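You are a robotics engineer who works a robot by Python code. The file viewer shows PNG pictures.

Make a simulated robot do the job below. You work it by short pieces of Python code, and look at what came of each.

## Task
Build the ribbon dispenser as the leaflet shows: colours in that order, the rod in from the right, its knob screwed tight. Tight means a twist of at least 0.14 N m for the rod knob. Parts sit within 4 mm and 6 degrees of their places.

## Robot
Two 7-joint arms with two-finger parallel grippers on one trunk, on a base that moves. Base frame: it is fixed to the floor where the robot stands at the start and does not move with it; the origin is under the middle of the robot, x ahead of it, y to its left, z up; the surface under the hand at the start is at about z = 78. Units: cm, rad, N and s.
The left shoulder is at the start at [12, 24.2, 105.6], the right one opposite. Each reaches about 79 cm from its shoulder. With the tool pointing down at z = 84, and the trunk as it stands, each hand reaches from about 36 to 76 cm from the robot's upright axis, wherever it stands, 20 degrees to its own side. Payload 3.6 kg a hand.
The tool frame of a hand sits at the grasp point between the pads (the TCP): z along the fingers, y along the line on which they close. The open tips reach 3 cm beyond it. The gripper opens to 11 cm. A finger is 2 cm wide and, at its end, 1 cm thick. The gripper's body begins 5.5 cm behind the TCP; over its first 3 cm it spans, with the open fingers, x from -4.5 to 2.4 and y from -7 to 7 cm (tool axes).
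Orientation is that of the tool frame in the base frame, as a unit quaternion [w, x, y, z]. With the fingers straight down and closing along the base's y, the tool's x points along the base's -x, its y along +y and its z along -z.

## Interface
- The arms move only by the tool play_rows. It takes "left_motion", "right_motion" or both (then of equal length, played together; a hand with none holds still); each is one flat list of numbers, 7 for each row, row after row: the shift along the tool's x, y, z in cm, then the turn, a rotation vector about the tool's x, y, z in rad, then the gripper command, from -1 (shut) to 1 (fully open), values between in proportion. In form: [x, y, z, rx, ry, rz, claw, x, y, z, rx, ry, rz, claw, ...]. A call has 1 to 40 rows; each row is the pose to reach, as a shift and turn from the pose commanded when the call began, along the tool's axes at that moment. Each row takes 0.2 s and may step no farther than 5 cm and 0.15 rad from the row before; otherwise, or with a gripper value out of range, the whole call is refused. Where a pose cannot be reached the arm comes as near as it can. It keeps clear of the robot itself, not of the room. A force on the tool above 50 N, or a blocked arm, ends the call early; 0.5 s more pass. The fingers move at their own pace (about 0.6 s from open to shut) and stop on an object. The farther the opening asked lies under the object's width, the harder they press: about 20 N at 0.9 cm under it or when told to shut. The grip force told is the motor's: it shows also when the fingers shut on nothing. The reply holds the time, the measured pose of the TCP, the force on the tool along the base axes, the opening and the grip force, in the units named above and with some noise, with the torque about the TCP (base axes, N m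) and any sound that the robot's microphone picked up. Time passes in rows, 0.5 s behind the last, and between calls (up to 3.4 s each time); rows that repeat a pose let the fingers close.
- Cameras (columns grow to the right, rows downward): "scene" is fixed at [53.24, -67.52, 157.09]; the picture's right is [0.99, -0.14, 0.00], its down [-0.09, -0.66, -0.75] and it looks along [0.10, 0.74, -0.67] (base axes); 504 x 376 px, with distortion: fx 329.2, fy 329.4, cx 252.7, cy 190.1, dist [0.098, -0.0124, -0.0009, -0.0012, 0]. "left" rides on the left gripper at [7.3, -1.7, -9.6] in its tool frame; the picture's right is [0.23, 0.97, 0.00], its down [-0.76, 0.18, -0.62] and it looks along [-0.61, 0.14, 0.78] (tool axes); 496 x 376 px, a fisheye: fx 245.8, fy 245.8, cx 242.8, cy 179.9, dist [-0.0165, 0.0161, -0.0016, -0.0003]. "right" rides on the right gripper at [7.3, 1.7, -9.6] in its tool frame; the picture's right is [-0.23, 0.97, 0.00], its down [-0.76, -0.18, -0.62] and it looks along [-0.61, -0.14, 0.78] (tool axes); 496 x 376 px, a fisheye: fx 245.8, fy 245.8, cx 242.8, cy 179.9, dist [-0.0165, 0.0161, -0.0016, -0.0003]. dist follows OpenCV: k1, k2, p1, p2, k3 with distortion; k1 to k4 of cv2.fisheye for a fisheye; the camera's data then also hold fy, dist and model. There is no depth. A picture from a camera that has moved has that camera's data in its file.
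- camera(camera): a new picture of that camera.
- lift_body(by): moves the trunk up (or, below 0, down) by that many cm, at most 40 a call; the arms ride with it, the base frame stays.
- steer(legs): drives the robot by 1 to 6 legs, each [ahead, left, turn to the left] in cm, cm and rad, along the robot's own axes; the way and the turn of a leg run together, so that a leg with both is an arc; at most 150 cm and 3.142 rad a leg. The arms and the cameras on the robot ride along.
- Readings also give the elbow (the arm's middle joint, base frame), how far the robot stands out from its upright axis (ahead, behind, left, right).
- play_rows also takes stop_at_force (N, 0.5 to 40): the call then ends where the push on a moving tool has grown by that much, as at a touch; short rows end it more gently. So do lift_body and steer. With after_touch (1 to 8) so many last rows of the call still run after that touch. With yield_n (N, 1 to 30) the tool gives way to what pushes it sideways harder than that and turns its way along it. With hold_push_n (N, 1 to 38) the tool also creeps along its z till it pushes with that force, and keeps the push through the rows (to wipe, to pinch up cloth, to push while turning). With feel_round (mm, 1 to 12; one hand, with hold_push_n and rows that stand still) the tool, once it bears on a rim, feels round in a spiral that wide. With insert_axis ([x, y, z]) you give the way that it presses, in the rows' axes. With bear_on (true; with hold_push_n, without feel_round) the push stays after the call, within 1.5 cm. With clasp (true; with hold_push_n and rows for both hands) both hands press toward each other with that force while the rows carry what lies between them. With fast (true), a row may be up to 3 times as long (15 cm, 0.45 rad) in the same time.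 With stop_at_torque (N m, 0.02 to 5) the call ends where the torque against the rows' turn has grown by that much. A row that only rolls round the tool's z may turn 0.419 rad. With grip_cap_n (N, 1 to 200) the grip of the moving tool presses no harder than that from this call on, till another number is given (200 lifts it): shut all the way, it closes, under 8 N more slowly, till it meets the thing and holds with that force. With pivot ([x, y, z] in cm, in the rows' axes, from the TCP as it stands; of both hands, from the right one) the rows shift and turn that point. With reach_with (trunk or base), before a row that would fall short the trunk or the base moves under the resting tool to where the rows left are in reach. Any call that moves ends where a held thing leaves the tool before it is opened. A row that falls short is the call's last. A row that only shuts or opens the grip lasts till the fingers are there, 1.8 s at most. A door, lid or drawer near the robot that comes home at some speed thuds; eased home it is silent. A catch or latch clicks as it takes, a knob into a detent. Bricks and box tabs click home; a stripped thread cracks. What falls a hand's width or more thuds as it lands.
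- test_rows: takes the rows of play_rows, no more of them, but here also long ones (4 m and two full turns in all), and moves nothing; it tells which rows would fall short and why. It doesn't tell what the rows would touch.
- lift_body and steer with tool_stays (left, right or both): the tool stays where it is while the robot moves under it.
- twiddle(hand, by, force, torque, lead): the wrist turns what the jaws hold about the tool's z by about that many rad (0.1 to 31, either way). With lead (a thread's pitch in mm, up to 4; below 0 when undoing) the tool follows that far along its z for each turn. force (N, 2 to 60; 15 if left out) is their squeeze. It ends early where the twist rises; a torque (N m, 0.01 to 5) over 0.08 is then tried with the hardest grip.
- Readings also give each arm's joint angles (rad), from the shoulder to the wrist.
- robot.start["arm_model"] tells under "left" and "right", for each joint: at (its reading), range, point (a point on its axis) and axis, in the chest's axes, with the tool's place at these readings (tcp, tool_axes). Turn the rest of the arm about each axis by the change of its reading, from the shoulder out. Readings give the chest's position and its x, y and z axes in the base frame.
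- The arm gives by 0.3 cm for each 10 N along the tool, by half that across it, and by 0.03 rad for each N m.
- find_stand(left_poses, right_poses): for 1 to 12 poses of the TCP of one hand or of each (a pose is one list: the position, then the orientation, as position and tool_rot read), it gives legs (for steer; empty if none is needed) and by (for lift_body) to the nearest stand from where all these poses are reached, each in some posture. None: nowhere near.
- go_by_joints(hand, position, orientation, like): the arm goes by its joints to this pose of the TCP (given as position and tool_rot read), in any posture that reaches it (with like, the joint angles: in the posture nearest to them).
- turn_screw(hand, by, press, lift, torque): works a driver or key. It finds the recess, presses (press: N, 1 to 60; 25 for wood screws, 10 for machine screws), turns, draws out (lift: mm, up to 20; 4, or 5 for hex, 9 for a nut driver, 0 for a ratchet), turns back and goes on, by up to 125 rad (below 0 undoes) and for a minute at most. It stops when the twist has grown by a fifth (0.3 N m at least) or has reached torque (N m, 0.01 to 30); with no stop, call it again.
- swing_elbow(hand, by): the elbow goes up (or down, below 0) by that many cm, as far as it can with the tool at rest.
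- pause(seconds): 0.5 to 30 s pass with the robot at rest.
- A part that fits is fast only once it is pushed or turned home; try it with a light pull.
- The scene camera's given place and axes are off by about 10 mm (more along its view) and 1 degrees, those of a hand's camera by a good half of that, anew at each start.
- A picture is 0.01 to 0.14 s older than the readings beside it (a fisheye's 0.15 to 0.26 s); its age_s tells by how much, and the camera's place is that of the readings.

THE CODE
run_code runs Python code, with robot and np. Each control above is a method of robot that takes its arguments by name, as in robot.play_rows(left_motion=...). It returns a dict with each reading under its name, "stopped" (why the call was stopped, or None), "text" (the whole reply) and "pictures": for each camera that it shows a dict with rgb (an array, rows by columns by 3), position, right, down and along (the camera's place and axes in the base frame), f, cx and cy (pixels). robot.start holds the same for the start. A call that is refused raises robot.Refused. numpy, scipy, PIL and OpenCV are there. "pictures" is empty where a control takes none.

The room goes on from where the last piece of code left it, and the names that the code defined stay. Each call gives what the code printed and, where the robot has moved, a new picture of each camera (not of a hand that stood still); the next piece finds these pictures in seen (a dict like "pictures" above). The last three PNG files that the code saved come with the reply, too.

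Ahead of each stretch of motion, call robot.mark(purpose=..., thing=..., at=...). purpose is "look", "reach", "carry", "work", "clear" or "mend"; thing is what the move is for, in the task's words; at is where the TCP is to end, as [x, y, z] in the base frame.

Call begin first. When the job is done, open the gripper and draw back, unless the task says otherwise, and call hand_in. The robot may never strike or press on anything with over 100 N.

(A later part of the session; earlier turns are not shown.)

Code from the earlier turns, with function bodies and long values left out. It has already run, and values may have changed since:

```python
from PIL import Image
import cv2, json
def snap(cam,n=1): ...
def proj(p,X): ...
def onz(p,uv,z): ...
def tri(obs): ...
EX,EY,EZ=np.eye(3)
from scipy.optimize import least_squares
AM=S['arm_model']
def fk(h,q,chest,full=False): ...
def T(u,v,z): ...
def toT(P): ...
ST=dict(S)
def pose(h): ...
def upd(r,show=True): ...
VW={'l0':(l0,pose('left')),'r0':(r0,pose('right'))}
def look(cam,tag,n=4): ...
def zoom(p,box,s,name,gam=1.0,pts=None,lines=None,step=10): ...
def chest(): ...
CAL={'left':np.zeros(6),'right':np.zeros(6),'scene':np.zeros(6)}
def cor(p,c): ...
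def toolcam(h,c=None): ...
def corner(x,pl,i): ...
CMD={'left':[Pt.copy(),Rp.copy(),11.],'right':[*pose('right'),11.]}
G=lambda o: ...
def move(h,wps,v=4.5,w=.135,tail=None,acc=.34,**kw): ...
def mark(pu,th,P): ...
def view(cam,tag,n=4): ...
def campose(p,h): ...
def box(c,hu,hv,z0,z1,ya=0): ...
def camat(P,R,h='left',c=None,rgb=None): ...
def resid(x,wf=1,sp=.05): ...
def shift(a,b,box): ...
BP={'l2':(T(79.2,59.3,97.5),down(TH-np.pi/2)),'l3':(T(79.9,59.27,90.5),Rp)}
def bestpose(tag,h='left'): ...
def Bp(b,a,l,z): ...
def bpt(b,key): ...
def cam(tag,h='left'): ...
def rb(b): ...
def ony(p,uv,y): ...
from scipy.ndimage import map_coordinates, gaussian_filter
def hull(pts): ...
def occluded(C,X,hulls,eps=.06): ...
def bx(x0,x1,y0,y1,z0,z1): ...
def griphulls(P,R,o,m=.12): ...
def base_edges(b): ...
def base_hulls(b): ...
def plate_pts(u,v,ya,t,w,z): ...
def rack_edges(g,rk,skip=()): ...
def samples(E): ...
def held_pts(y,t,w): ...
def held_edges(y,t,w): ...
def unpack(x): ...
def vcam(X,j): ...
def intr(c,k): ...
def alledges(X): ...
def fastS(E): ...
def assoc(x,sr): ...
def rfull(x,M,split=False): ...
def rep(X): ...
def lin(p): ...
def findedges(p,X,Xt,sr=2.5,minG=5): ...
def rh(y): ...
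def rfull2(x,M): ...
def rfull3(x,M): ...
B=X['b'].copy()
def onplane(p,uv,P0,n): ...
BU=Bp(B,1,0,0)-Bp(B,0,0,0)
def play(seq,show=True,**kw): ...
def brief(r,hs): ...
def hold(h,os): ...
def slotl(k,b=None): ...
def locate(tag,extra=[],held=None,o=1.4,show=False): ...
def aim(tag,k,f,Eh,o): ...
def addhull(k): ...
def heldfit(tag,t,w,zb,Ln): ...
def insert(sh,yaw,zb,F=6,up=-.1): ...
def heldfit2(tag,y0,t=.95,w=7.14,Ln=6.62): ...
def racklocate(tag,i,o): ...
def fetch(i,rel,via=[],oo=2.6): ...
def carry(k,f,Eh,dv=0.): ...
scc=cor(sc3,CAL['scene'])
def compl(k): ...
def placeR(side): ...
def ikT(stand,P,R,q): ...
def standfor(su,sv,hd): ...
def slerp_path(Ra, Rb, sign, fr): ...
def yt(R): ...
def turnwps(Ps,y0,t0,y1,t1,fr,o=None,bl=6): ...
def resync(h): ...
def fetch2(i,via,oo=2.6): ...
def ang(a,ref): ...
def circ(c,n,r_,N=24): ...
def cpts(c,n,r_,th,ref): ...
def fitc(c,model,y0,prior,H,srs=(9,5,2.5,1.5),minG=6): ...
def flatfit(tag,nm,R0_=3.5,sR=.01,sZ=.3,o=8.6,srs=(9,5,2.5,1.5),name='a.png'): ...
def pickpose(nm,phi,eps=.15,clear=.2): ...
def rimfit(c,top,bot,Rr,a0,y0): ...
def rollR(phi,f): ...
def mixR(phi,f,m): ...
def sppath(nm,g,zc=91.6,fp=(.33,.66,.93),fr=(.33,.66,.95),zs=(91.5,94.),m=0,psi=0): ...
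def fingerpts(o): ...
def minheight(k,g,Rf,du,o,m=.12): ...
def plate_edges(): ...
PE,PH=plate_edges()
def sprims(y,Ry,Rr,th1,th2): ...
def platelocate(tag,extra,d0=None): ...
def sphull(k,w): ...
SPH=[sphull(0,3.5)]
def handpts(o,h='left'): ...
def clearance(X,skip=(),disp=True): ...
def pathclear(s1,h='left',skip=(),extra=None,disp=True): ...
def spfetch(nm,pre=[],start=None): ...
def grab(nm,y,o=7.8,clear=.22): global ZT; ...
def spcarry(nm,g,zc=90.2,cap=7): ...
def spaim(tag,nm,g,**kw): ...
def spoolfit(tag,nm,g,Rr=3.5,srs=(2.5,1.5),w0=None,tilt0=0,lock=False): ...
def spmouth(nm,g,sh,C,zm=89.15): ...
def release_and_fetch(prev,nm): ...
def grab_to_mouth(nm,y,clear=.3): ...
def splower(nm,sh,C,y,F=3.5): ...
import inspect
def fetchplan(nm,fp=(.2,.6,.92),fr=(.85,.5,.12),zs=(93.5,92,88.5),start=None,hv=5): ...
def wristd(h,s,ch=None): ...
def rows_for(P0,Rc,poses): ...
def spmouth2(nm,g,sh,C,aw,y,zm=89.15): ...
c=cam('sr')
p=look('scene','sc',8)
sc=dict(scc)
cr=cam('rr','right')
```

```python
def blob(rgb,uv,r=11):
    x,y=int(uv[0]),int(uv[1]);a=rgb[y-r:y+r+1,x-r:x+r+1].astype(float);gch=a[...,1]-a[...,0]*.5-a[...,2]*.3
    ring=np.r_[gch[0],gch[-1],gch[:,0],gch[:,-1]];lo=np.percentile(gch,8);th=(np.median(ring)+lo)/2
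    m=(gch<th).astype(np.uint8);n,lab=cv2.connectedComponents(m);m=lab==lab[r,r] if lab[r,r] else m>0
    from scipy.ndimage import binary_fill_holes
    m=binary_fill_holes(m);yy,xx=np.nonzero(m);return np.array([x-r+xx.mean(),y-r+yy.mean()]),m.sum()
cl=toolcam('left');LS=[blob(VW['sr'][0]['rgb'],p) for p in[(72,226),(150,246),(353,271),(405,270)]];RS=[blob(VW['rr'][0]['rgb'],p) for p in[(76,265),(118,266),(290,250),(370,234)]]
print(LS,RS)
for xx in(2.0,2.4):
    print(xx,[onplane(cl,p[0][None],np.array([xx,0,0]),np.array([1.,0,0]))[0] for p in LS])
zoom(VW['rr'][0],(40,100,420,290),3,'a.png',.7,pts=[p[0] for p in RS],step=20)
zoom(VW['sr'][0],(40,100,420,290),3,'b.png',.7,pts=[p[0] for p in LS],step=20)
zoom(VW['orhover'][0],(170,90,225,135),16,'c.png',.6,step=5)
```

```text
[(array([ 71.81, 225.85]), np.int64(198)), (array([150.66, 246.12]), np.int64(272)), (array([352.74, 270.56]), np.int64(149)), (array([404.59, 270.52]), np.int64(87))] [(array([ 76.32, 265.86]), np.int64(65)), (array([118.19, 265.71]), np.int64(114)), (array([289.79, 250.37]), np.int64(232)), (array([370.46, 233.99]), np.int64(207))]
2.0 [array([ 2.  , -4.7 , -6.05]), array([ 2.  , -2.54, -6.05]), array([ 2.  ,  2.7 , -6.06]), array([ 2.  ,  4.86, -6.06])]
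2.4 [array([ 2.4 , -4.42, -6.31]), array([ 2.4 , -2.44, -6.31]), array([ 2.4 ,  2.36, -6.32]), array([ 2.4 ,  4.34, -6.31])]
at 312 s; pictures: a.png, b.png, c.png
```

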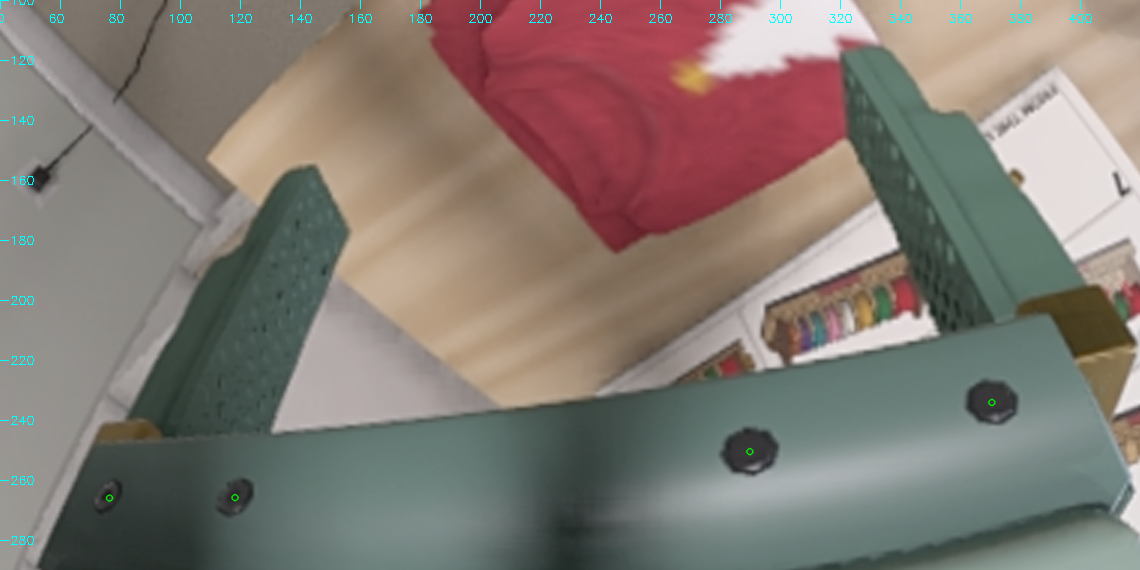

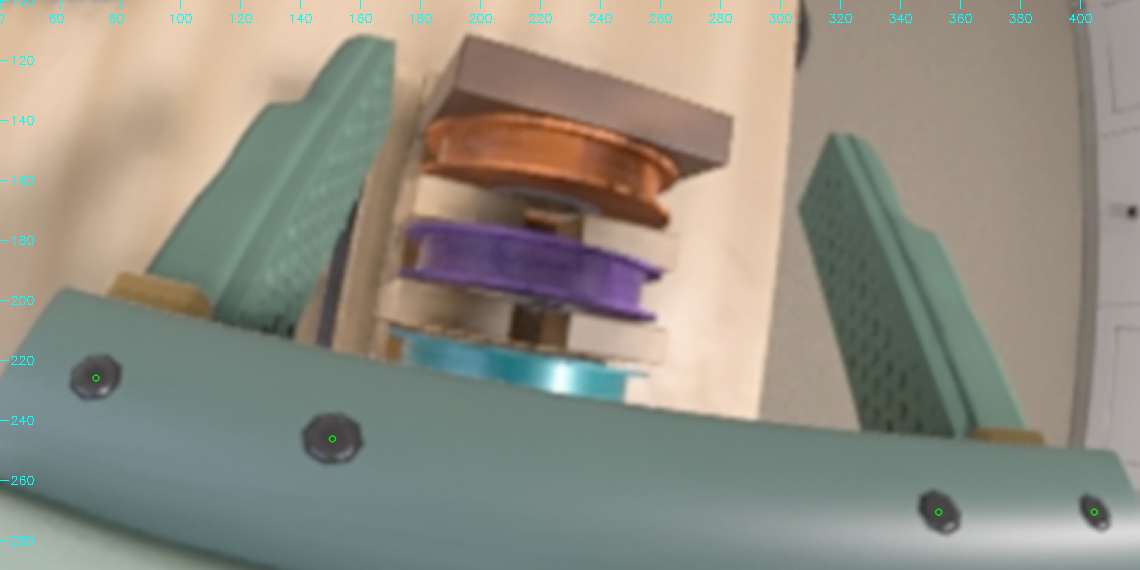

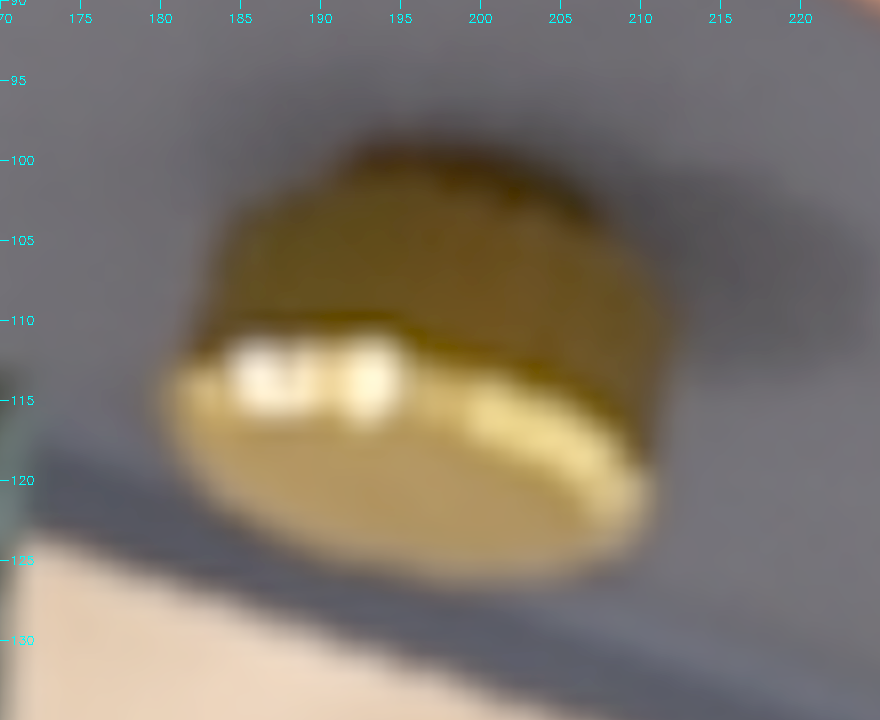

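```python
SCR=np.array([onplane(cl,p[0][None],np.array([2.27,0,0]),np.array([1.,0,0]))[0] for p in LS]);print(SCR)
Pm,Rm=platelocate('sr',SPH);Pb,Rb=bestpose('sr');dB=Pb-Pm   # real dispenser = model + dB
BP['rr']=tuple(CMD['right'][:2]);Pr,Rr=bestpose('rr','right')
Kt,e=tri([(cam('orhover'),np.array([195.3,120.8])),(sc,np.array([287.7,190.3]))]);print('knob top',toT(Kt),e)
far=[(Bp(B,-3.57,-14.43,87.37)+dB,(396.8,31.8)),(Bp(B,3.57,-14.43,87.37)+dB,(413.6,78.8)),(Bp(B,3.57,-13.07,87.37)+dB,(420,75.2)),(Bp(B,0,-14.43,83.9)+dB,(393.2,51.3)),(Kt,(478,118.5)),(T(57.34,-29.33,83.02),(318,112.3)),(T(52.7,-29.38,82.97),(305.5,89))]
def rc(x):
    ct=toolcam('right',x);cw=camat(Pr,Rr,'right',x)
    return np.r_[(proj(ct,SCR)-np.array([p[0] for p in RS])).ravel(),((proj(cw,np.array([f[0] for f in far]))-np.array([f[1] for f in far]))*np.array([1,1,1,1,.5,.4,.4])[:,None]).ravel(),x/[1,1,1,.03,.03,.03]*.3]
s=least_squares(rc,np.zeros(6));print(s.x.round(4).tolist(),s.fun.round(1));CAL['right']=s.x
cr=cam('rr','right')
for nm_,a,b in[('star',(270.5,126),(262.2,312.8)),('collar near corner',(201.5,130.5),(256,365.5)),('collar far corner',(247,171),(294.5,353)),('notch',(299.5,118.5),(261.5,293.5)),('tip',(292,84.5),(239,292.5)),('corner far',(245.3,184),(312,348.5)),('shoulder',(200.5,111),(239.5,357.5))]:
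    X,e=tri([(cr,np.array(a)),(sc,np.array(b))]);print(nm_,toT(X),e)
zoom(cr,(170,40,340,195),6,'b.png',.6,lines=[[T(54,-20,83.2),T(54,-52,83.2)]])
zoom(sc,(210,265,325,376),8,'a.png',.7,lines=[[T(54,-20,83.2),T(54,-52,83.2)]])
```

```text
[[ 2.27 -4.51 -6.23]
 [ 2.27 -2.47 -6.23]
 [ 2.27  2.47 -6.23]
 [ 2.27  4.51 -6.23]]
plates 33 0.3 d [-0.05  0.37 -0.04] [ 0.02 -0.39  0.03]
knob top [80.53  5.15 80.22] [array([-0.5, -0.5]), array([ 0.2, -0.1])]
[0.8264, -0.0724, -0.0646, -0.0055, 0.0066, -0.0006] [-0.4 -0.1  0.4  0.2  0.1  0.  -0.1 -0.1 -0.2  0.1 -0.5  0.   0.1 -0.3 -0.6 -0.2  1.2  1.4  1.2 -0.1  0.  -0.7  0.2 -0.  -0.  -0.1  0.1 -0. ]
star [ 54.97 -36.9   83.11] [array([0., 0.]), array([-0.,  0.])]
collar near corner [ 49.93 -46.6   81.18] [array([0., 0.]), array([-0.,  0.])]
collar far corner [ 60.18 -46.09  80.22] [array([-5. , -3.6]), array([ 3.2, -4.1])]
notch [ 56.28 -32.53  83.72] [array([1. , 0.8]), array([-0.5,  0.6])]
tip [ 50.96 -30.76  84.4 ] [array([1. , 0.9]), array([-0.5,  0.5])]
corner far [ 63.   -47.41  81.2 ] [array([-0., -0.]), array([ 0., -0.])]
shoulder [ 47.03 -44.18  81.97] [array([-0.3, -0.3]), array([ 0.2, -0.2])]
at 312 s; pictures: b.png, a.png
```

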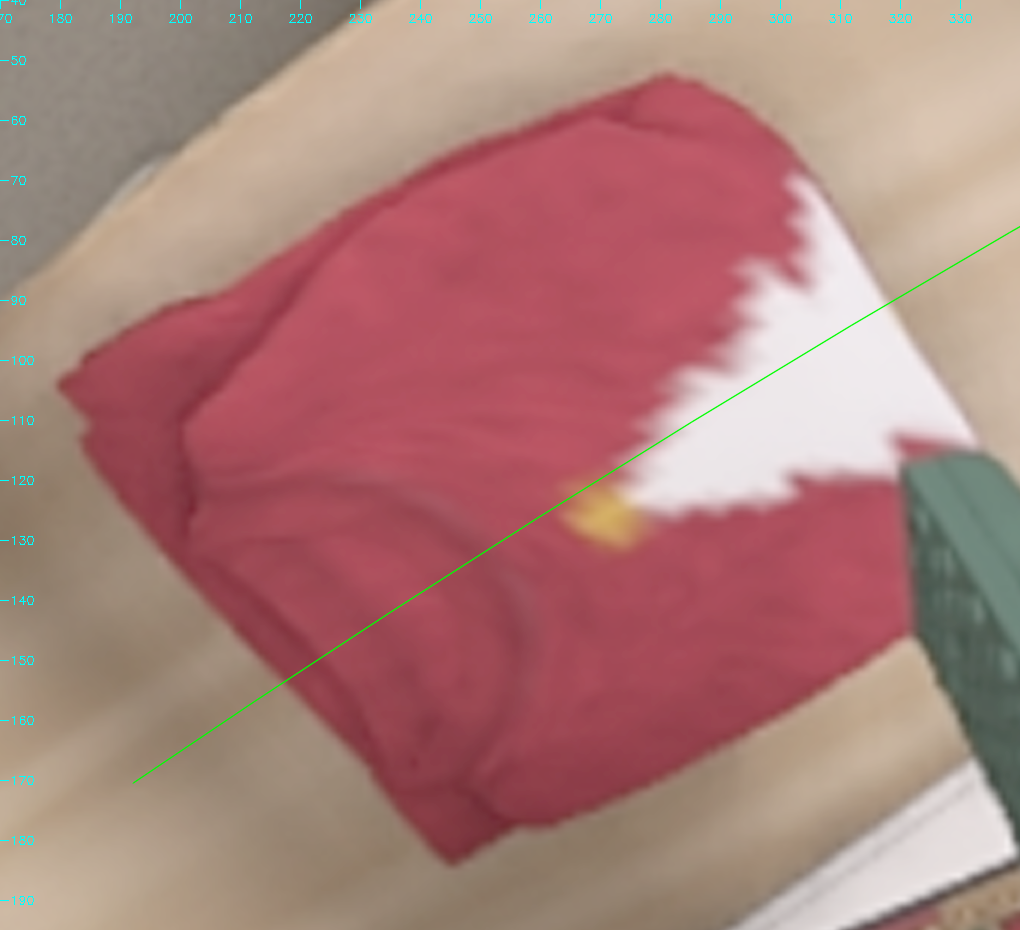

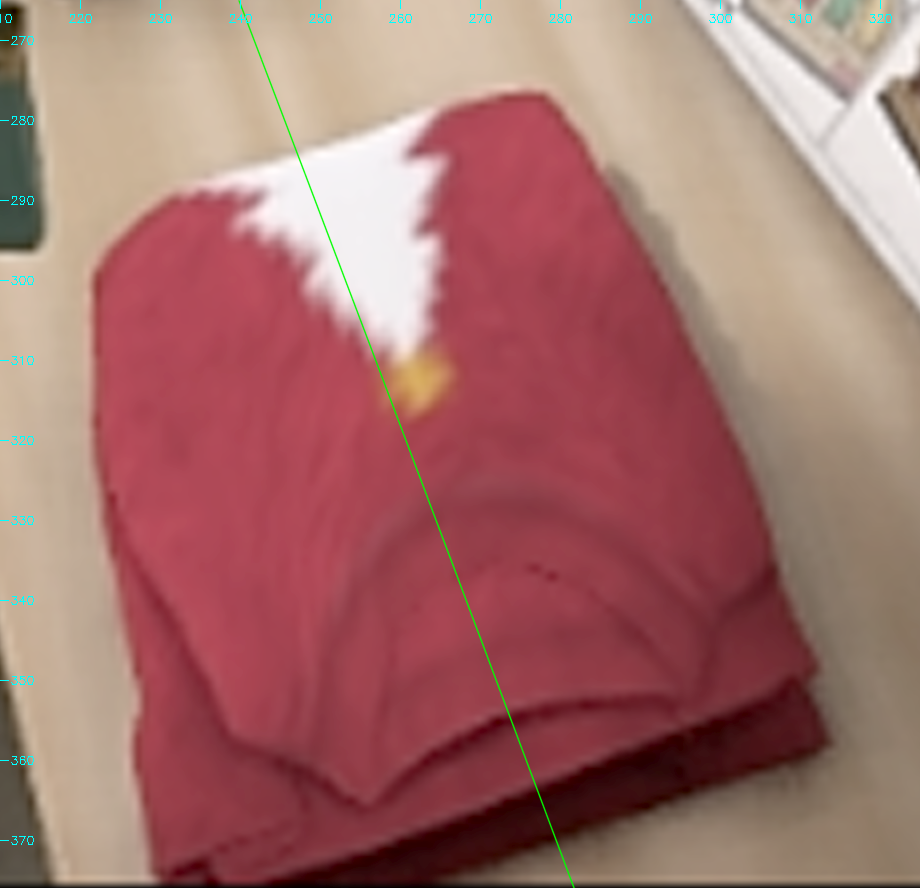

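```python
def samp(c,X):
    uv=proj(c,X);im=c['rgb'].astype(float);g=(im[...,1]/(im[...,0]+8));return map_coordinates(g,[uv[:,1],uv[:,0]],order=1,mode='nearest'),uv
cams={'L':cam('sr'),'R':cr,'S':sc}
for u0,v0 in[(52,-29.8),(57.3,-29.8),(53,-32),(56.5,-32),(54,-34.5),(56,-34.5),(55,-36.7)]:
    uu,vv=np.meshgrid(np.arange(-1.5,1.51,.1)+u0,np.arange(-1.2,1.21,.1)+v0);out={}
    zs=np.arange(81.5,85,.05)
    for a,b in[('L','R'),('L','S'),('R','S')]:
        sc_=[]
        for z in zs:
            X=np.array([T(p,q,z) for p,q in zip(uu.ravel(),vv.ravel())]);ga,uva=samp(cams[a],X);gb,uvb=samp(cams[b],X);m=(uva[:,1]>1)&(uvb[:,1]>1)
            sc_.append(np.corrcoef(ga[m],gb[m])[0,1] if m.sum()>250 else -1)
        out[a+b]=(round(zs[np.argmax(sc_)],2),round(max(sc_),2))
    print(u0,v0,{k:(float(v[0]),float(v[1])) for k,v in out.items()})
Hd=T(48.2,45.7,80.7);Tp=T(79.3,45.9,80.7)
for t in VW:
    if VW[t][1] is None or t in('r0','r1','rr'): continue
    try:
        c_=cam(t);print(t,proj(c_,Hd)[0].round(),round(np.linalg.norm(c_['position']-Hd)),proj(c_,Tp)[0].round(),round(np.linalg.norm(c_['position']-Tp)))
    except Exception as e: print(t,e)
```

```text
52 -29.8 {'LR': (82.9, 0.98), 'LS': (83.1, 0.97), 'RS': (83.45, 0.99)}
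57.3 -29.8 {'LR': (82.25, 0.81), 'LS': (82.7, 0.98), 'RS': (82.3, 0.78)}
53 -32 {'LR': (83.05, 1.0), 'LS': (83.15, 0.99), 'RS': (83.5, 1.0)}
56.5 -32 {'LR': (82.85, 1.0), 'LS': (83.0, 0.99), 'RS': (83.1, 1.0)}
54 -34.5 {'LR': (83.0, 1.0), 'LS': (83.05, 1.0), 'RS': (83.35, 1.0)}
56 -34.5 {'LR': (81.7, 0.02), 'LS': (81.7, 0.83), 'RS': (83.1, 1.0)}
55 -36.7 {'LR': (81.5, -1.0), 'LS': (81.5, -1.0), 'RS': (83.1, 0.99)}
l0 [285. 111.] 35 [267. 246.] 55
l1 [186. -17.] 33 [255. 178.] 41
l2 [ 37. 142.] 44 [224. 176.] 33
l3 [  5. 166.] 41 [211. 213.] 28
l4 [-10. 182.] 39 [209. 238.] 25
l5 [  8. 106.] 42 [  12. -114.] 44
l6 [ -1. 116.] 39 [  -0. -120.] 42
l7 [-13. 127.] 38 [ -16. -122.] 40
l8 [-26. 134.] 37 [ -32. -127.] 39
l9 [  8. 189.] 36 [249. 244.] 26
l10 [-73. 109.] 63 [-89. -53.] 65
l11 [-92. 123.] 62 [-112.  -47.] 63
g [215. 261.] 24 [435. 271.] 40
h7 [-76. 119.] 59 [-96. -53.] 61
i [-55. 144.] 40 [ -73. -106.] 43
h6 [-72. 118.] 57 [-90. -60.] 59
h5 [-67. 119.] 55 [-85. -67.] 56
g0 [219. 225.] 26 [423. 247.] 42
h4 [-63. 122.] 52 [-80. -74.] 53
h3 [-56. 122.] 49 [-71. -83.] 51
h2 [-46. 124.] 45 [-59. -95.] 47
_s [558.  -7.] 86 [554. 102.] 95
h1 [-34. 124.] 42 [ -42. -108.] 44
s0 [ -43. -123.] 35 [651. -94.] 22
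sg [-54. -20.] 35 [642.  46.] 20
sh [211. 509.] 59 [ 29. 500.] 61
si [217. 523.] 58 [ 27. 514.] 60
sr [207. 502.] 59 [ 31. 492.] 62
tealhover [-187.  -91.] 31 [ 505. -159.] 20
tealgrab [-234.  -11.] 30 [399.  70.] 19
orhover [ -43. -123.] 35 [651. -94.] 22
orgrab [-54. -20.] 35 [642.  46.] 20
at 312 s; pictures: none, as the robot has not moved
```

```python
ims=[]
for t,X in[('g0',Hd),('l0',Hd),('l2',Hd),('l4',Tp),('l3',Tp),('l2',Tp)]:
    c_=cam(t);uv=proj(c_,X)[0];ims.append(zoom(c_,(uv[0]-28,uv[1]-28,uv[0]+28,uv[1]+28),8,None,.65)[:440,:440])
Image.fromarray(np.vstack([np.hstack(ims[:3]),np.hstack(ims[3:])])).save('a.png')
zoom(cam('l2'),(0,90,260,230),4.5,'b.png',.65,step=20)
zoom(cam('l0'),(200,70,360,270),5,'c.png',.65,step=20)
```

```text
at 312 s; pictures: a.png, b.png, c.png
```

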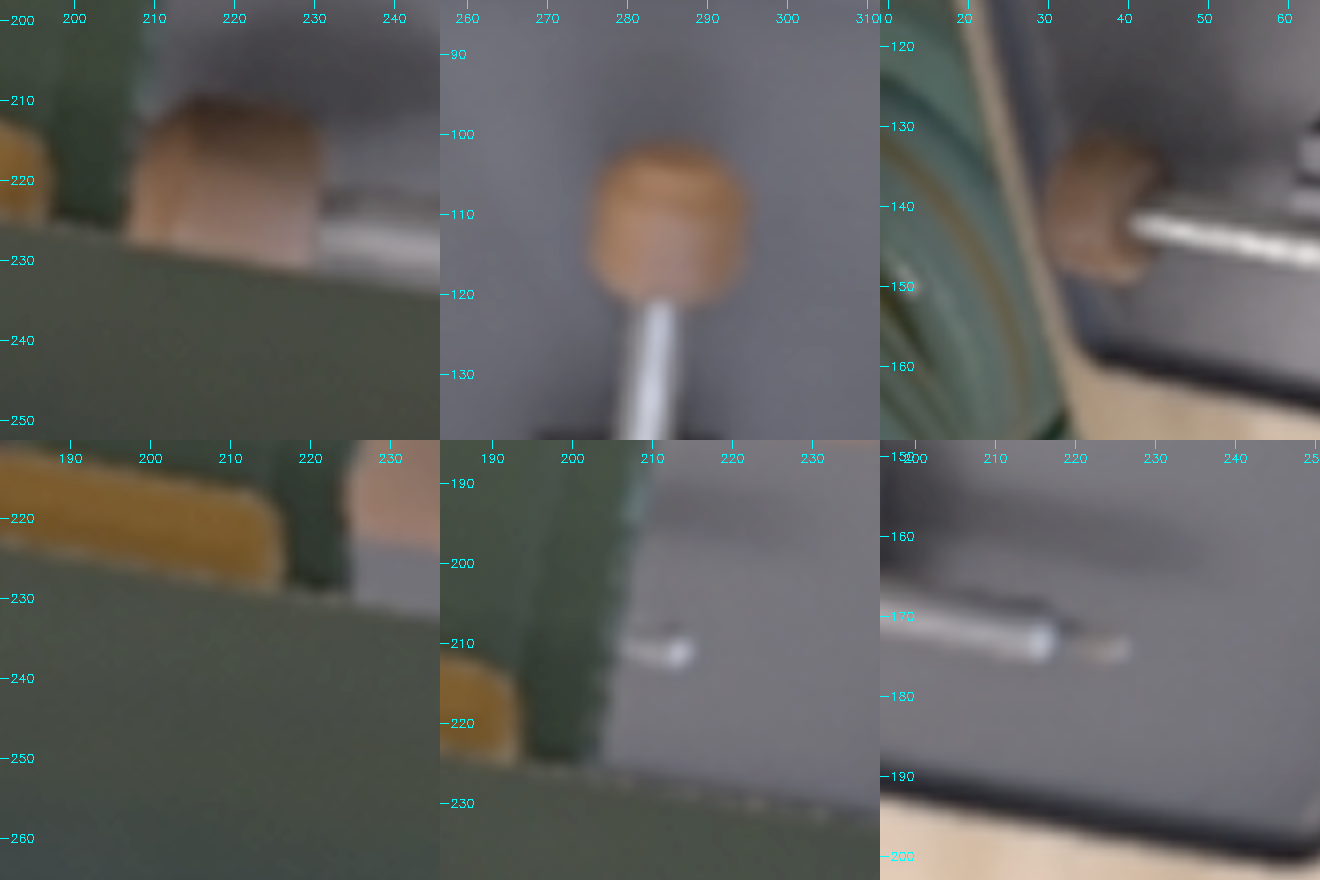

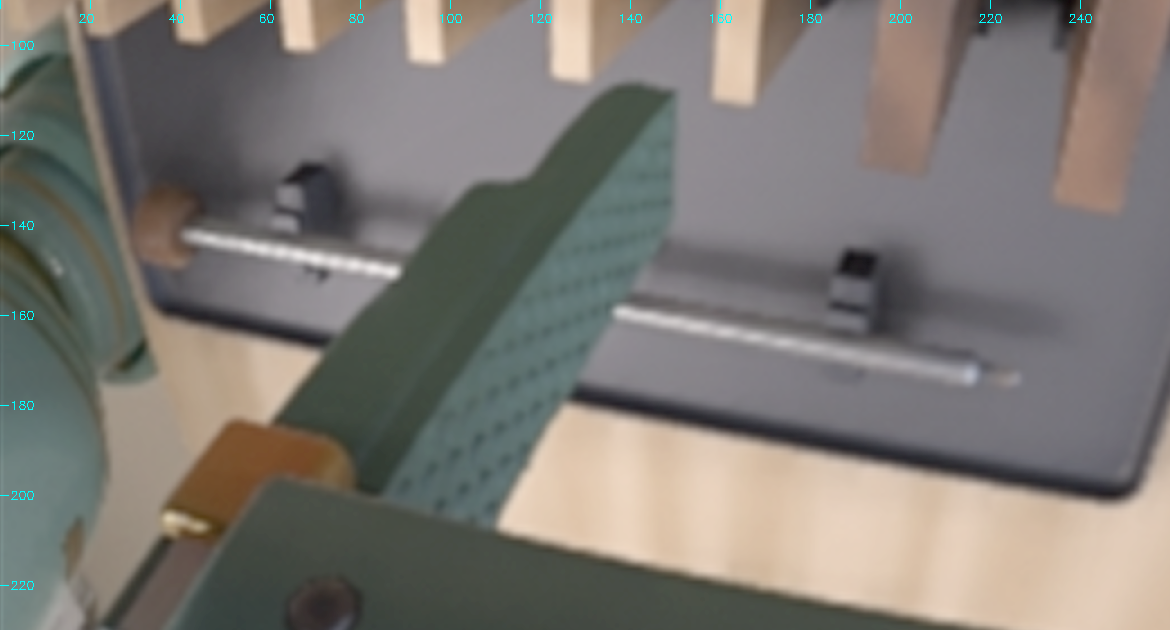

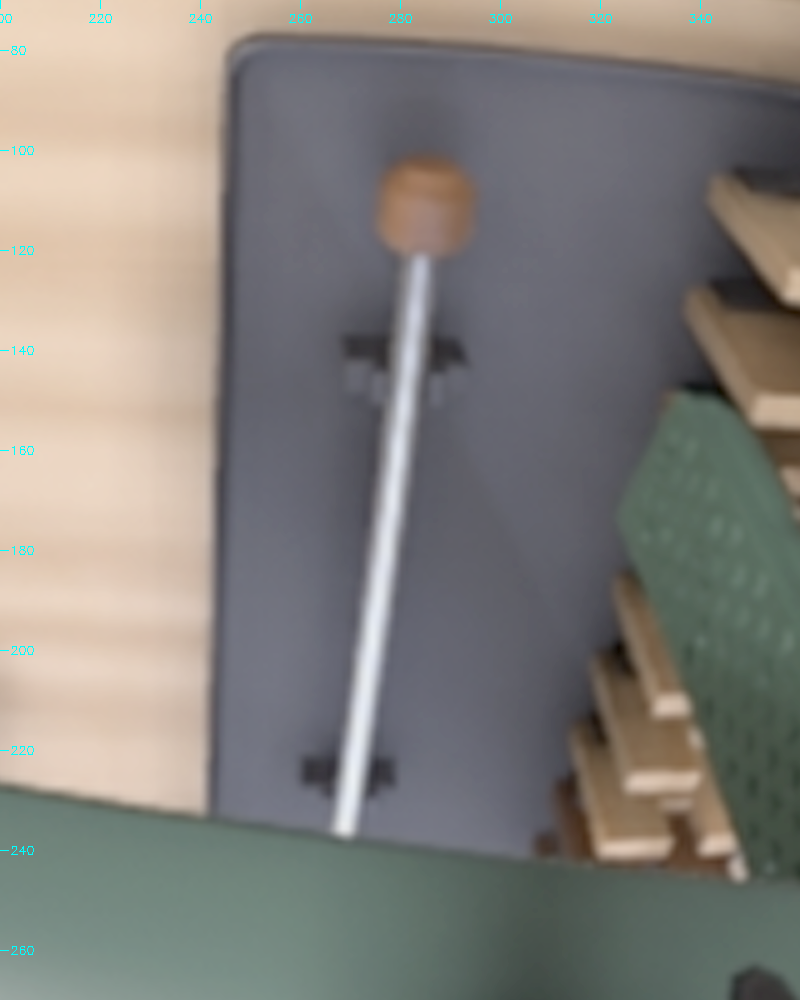

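```python
s0=dict(scc);s0['rgb']=robot.start['pictures']['scene']['rgb'];s1_=dict(scc);s1_['rgb']=VW['sc1'][0]['rgb']
ims=[zoom(p,(205,225,265,275),8,None,.7) for p in(s0,s1_,sc)]
Image.fromarray(np.hstack(ims)).save('a.png')
zoom(cam('tealhover'),(10,45,190,200),6,'b.png',.6,step=20)
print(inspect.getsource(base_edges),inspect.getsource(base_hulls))
zoom(cam('h1'),(0,0,496,260),2.4,'c.png',.7,step=50)
```

```text
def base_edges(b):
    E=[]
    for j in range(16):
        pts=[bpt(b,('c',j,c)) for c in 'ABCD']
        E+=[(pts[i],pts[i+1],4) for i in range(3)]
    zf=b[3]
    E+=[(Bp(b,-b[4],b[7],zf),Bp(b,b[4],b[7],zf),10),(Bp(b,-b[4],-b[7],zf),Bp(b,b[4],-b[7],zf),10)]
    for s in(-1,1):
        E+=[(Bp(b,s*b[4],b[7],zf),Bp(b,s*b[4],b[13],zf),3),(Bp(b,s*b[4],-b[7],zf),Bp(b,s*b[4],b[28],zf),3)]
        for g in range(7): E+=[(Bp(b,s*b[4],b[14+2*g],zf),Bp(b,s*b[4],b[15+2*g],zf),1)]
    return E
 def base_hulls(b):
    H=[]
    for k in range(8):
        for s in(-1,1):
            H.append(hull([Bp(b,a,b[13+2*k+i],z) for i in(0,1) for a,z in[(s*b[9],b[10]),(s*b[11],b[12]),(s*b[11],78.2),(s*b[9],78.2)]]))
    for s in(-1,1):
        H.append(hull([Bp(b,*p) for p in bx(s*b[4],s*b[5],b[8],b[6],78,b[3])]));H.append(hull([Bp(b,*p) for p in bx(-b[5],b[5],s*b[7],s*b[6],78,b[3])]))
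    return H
at 312 s; pictures: a.png, b.png, c.png
```

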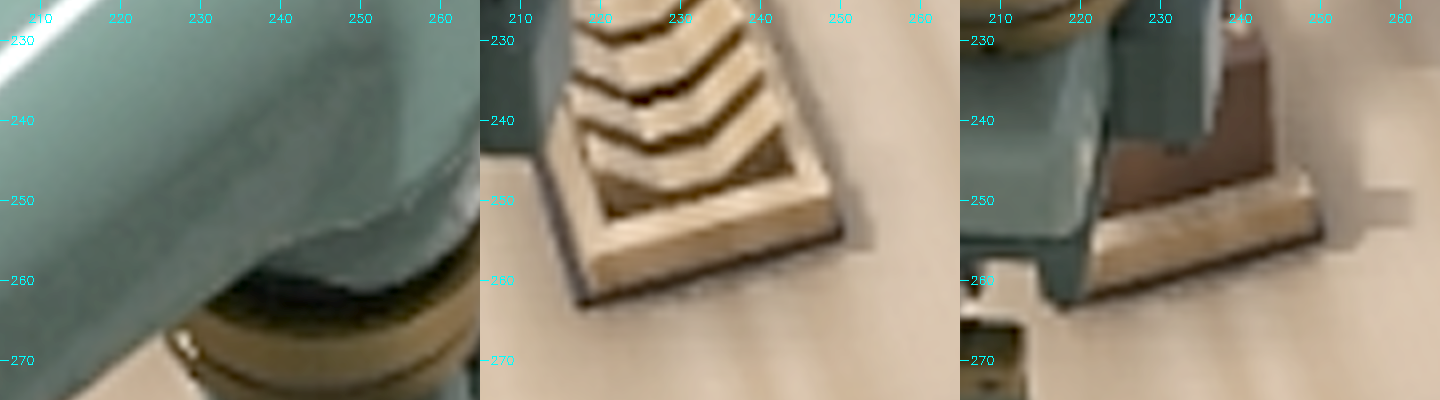

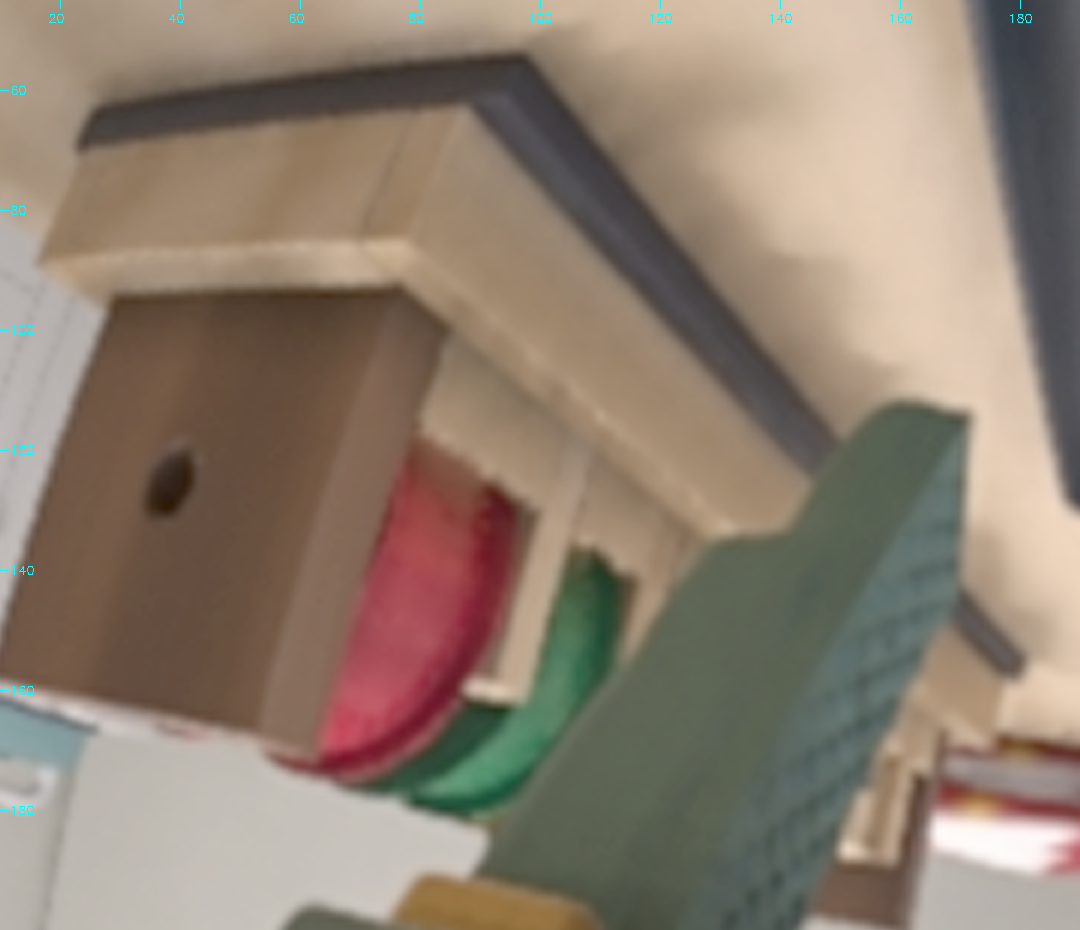

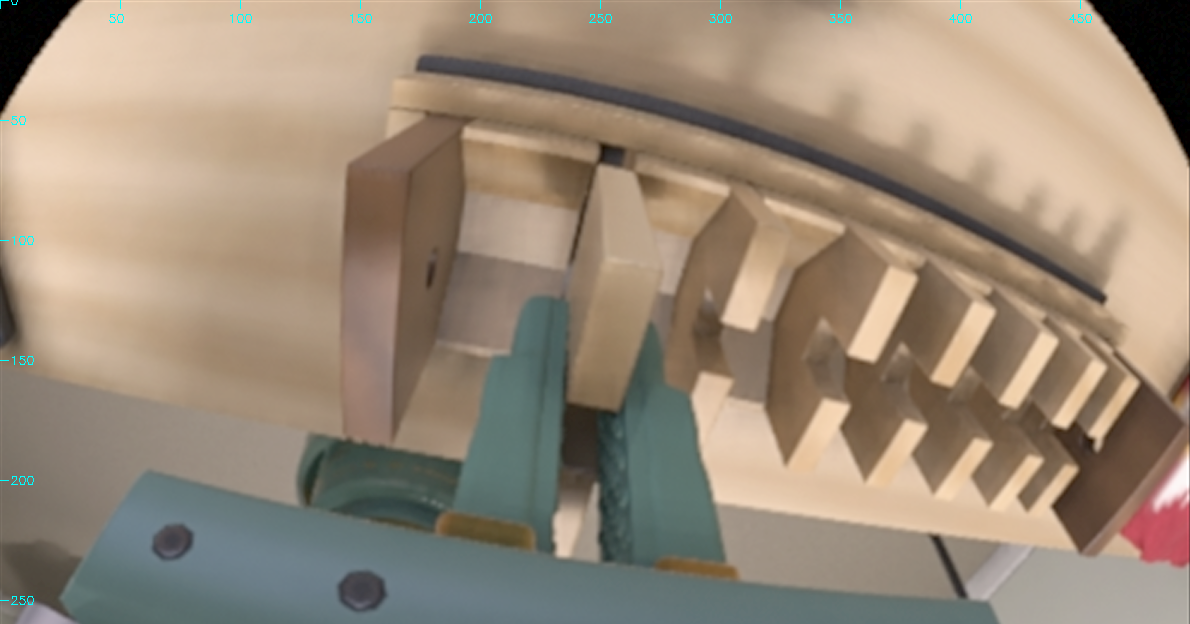

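```python
def plate_face_edges(l,n=8):
    return [(Bp(B,-3.57,l,81.3),Bp(B,-3.57,l,87.37),n),(Bp(B,3.57,l,81.3),Bp(B,3.57,l,87.37),n),(Bp(B,-3.57,l,87.37),Bp(B,3.57,l,87.37),n)]
def holefit(c,l,d0,name=None,H=[],box=14):
    Xs,D,I=fastS(plate_face_edges(l))
    y,n,e=fitc(c,lambda y:(Xs+y,D),d0,lambda y:(y-d0)/[.3,.3,.15]*.3,H,(4,2.5,1.5),4);d=y
    def m(y):
        th=np.linspace(0,2*np.pi,24,endpoint=False);C=Bp(B,y[0],l,y[1])+d
        return C+y[2]*(np.cos(th)[:,None]*BU+np.sin(th)[:,None]*EZ),.02*(-np.sin(th)[:,None]*BU+np.cos(th)[:,None]*EZ)
    y,n2,e2=fitc(c,m,[0,83.9,.55],lambda y:[],H,(2.5,1.5,1.5),3)
    print('plate d',toT(d),n,round(e,2),'hole a,z,R',y.round(3),n2,round(e2,2))
    uv=proj(c,Bp(B,0,l,83.9)+d)[0];X=m(y)[0]
    return d,y,zoom(c,(uv[0]-box,uv[1]-box,uv[0]+box,uv[1]+box),220/box,None,.55,lines=[np.r_[X,X[:1]]],step=5)[:436,:436]
ims=[holefit(cam('tealhover'),14.43,dB)[2],holefit(cam('tealgrab'),14.43,dB)[2],holefit(cam('rr','right'),-14.43,dB)[2]]
Image.fromarray(np.hstack(ims)).save('a.png')
# rod width profile
c_=cam('l0');im=lin(c_)
for u in(51,57,60,64):
    ds=np.arange(-1.2,1.21,.1);X=np.array([T(u,45.8+d,80.7) for d in ds]);uv=proj(c_,X);print(u,map_coordinates(c_['rgb'].astype(float).mean(2),[uv[:,1],uv[:,0]],order=3).round().astype(int))
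c_=cam('g0');zoom(c_,(225,205,345,255),10,'b.png',.6,step=10)
c_=cam('l9');zoom(c_,(150,205,270,255),10,'c.png',.6,step=10)
```

```text
plate d [-0.25 -0.64  0.35] 21 0.06 hole a,z,R [ 0.01 83.77  0.58] 24 0.26
plate d [ 0.01 -0.28  0.09] 14 0.09 hole a,z,R [ 0.07 84.07  0.57] 24 0.26
plate d [ 0.06 -0.37  0.07] 24 0.07 hole a,z,R [ 0.01 83.95  0.56] 24 0.17
51 [ 57  57  56  54  54  57  64  77  92 112 135 157 168 160 137 111  92  75  63  57  57  58  59  61  62]
57 [ 48  47  46  43  40  42  53  73  95 120 152 187 212 210 188 157 122  90  65  53  52  53  55  55  55]
60 [ 55  54  53  51  50  53  60  75 101 133 167 195 212 213 196 163 127  96  74  61  57  56  57  58  58]
64 [ 65  64  63  61  59  58  64  82 110 144 180 209 224 223 208 184 154 123  95  75  65  62  64  65  66]
at 312 s; pictures: a.png, b.png, c.png
```

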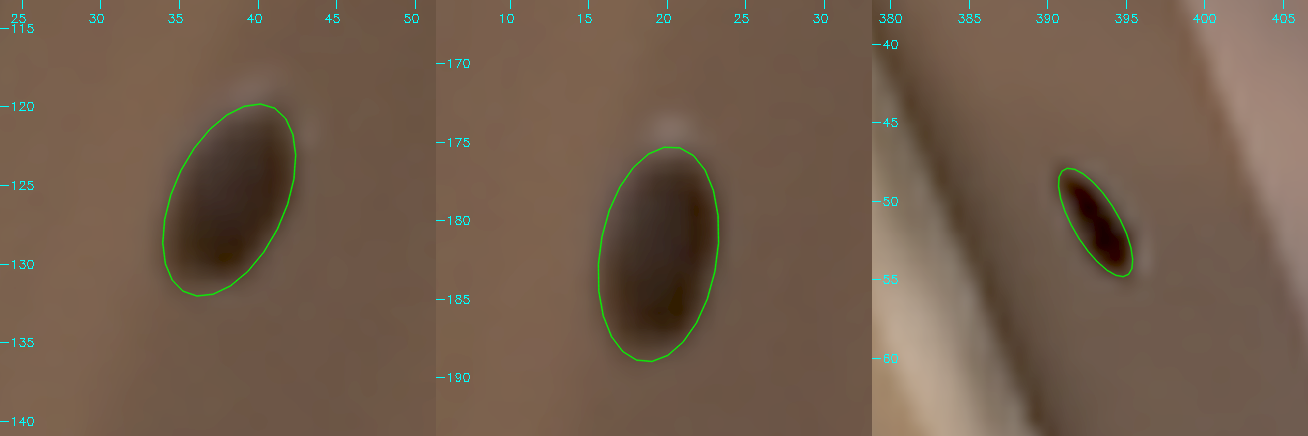

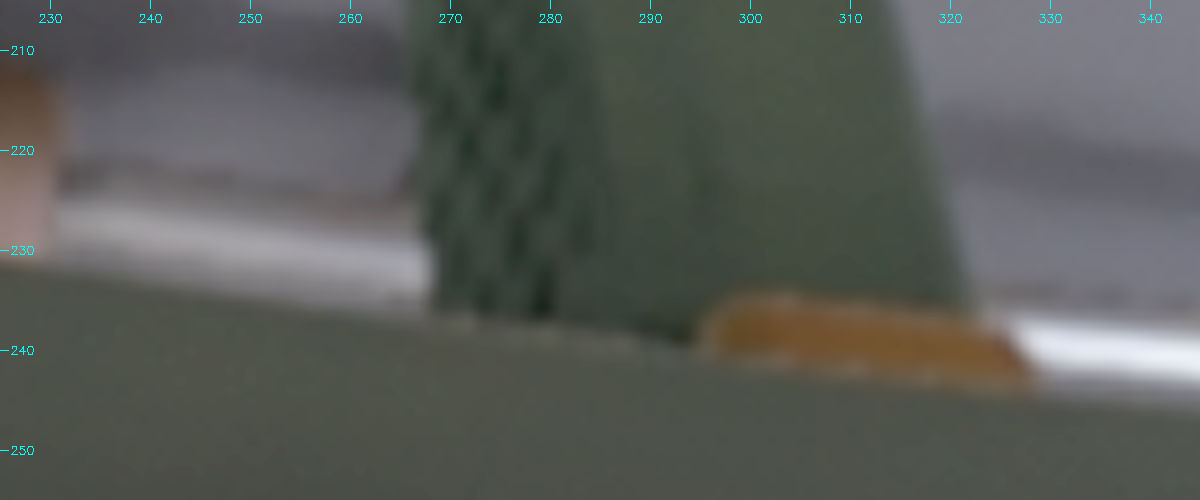

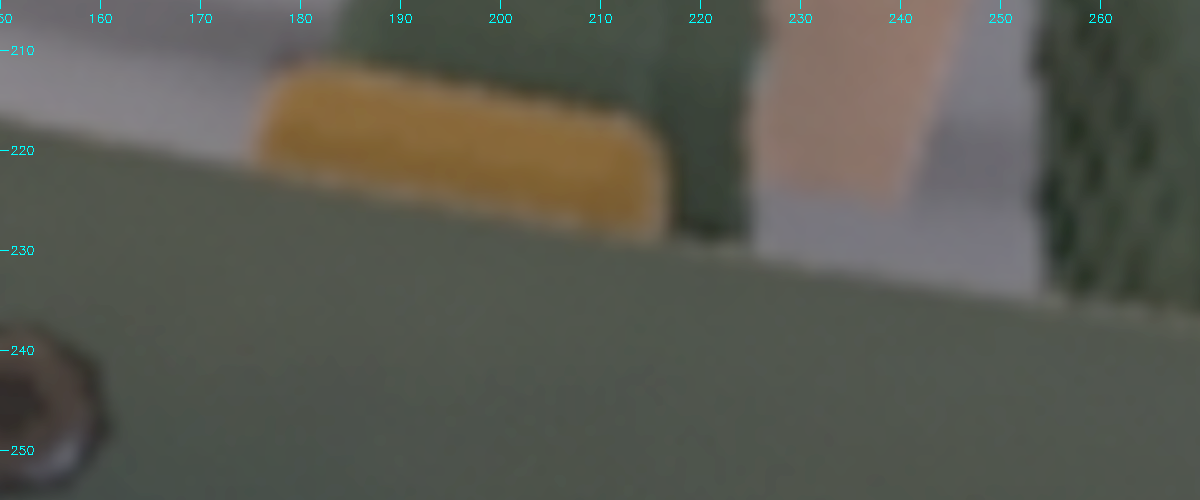

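```python
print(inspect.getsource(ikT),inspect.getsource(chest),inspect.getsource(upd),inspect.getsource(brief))
print(AM['left']['range'],AM['right']['range'])
print({k:v for k,v in ST.items() if 'stopped' not in k and k not in('text','pictures')})
for h in('left','right'):
    P,R,pts,ax=fk(h,ST[h+'_joint angles'],chest(),True);print(h,toT(pts),toT(P),(pts-P)@R)
```

```text
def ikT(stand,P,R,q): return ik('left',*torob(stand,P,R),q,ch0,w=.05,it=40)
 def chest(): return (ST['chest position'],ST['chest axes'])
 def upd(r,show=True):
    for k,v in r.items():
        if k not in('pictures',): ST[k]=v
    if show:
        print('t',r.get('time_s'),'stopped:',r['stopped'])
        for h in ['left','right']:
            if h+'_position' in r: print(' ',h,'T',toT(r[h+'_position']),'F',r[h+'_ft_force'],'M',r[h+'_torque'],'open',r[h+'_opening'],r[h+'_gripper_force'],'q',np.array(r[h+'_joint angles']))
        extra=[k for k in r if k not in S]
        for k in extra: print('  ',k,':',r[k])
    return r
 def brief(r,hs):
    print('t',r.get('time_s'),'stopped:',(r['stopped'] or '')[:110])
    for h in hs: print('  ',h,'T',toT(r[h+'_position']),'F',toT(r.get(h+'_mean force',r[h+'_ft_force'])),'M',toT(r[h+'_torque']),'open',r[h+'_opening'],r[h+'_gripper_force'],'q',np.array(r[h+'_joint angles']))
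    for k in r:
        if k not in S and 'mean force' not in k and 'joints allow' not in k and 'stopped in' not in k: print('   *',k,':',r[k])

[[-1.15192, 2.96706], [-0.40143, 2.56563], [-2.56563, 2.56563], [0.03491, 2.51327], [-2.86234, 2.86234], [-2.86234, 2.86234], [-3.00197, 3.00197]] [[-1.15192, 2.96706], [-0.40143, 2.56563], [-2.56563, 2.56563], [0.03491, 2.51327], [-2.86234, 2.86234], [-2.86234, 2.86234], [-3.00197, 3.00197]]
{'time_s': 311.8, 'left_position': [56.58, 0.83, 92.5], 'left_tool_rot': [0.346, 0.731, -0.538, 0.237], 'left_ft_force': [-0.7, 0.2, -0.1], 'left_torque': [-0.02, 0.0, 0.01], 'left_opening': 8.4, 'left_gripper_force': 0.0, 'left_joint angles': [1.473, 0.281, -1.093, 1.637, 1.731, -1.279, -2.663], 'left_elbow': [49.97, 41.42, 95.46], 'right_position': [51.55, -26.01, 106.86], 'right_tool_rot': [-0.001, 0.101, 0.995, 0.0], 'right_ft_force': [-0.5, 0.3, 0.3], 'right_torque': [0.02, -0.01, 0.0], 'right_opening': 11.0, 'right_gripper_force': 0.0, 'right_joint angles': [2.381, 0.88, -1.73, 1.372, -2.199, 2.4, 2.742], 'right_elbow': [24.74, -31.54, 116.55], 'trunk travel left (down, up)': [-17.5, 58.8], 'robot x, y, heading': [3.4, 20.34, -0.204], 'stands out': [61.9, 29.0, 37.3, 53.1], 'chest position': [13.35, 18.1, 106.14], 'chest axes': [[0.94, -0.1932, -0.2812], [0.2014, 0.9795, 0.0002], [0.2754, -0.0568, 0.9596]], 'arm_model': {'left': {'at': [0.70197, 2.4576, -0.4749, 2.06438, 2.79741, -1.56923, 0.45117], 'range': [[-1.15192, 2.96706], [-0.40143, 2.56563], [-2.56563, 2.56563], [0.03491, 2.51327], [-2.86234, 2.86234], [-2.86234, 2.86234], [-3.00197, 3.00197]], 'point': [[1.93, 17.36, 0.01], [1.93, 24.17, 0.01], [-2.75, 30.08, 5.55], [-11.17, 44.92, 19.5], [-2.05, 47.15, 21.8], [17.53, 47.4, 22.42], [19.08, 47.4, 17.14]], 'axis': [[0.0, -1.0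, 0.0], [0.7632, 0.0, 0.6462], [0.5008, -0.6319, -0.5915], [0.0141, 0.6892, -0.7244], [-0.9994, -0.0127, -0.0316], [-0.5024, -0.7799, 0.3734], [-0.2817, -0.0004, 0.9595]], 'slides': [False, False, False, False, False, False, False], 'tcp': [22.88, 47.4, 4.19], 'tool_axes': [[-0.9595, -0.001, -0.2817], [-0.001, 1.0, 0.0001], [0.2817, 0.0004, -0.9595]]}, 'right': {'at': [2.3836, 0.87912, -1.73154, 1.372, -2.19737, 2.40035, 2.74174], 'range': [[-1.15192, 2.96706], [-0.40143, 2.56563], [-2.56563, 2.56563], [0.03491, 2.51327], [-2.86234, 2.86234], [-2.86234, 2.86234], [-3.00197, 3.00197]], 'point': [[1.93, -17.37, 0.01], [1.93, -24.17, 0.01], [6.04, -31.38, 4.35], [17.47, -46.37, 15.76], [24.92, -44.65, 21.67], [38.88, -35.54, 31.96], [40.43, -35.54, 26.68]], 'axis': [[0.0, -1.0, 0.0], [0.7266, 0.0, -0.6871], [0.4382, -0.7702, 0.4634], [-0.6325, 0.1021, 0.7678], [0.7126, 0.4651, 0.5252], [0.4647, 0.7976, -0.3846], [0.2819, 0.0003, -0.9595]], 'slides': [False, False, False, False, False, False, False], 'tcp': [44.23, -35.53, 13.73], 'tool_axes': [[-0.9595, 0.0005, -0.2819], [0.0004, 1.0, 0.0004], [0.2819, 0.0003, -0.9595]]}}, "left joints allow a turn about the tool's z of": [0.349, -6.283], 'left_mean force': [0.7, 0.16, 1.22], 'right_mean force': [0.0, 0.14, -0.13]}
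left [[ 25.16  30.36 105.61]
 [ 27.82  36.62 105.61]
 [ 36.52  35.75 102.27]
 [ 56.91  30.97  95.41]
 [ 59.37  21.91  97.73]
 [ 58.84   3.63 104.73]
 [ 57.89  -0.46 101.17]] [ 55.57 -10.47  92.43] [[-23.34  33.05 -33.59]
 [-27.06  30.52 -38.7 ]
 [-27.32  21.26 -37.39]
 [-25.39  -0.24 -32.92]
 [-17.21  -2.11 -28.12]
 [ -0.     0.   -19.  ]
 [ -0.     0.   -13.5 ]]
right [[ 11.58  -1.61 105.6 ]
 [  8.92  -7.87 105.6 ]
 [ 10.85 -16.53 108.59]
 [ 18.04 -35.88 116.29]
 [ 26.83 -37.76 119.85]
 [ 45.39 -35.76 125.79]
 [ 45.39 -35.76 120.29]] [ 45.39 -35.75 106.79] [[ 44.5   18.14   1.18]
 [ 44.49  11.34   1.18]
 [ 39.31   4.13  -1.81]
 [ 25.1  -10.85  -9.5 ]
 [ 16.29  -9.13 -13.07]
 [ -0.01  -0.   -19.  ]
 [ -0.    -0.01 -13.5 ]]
at 312 s; pictures: none, as the robot has not moved
```

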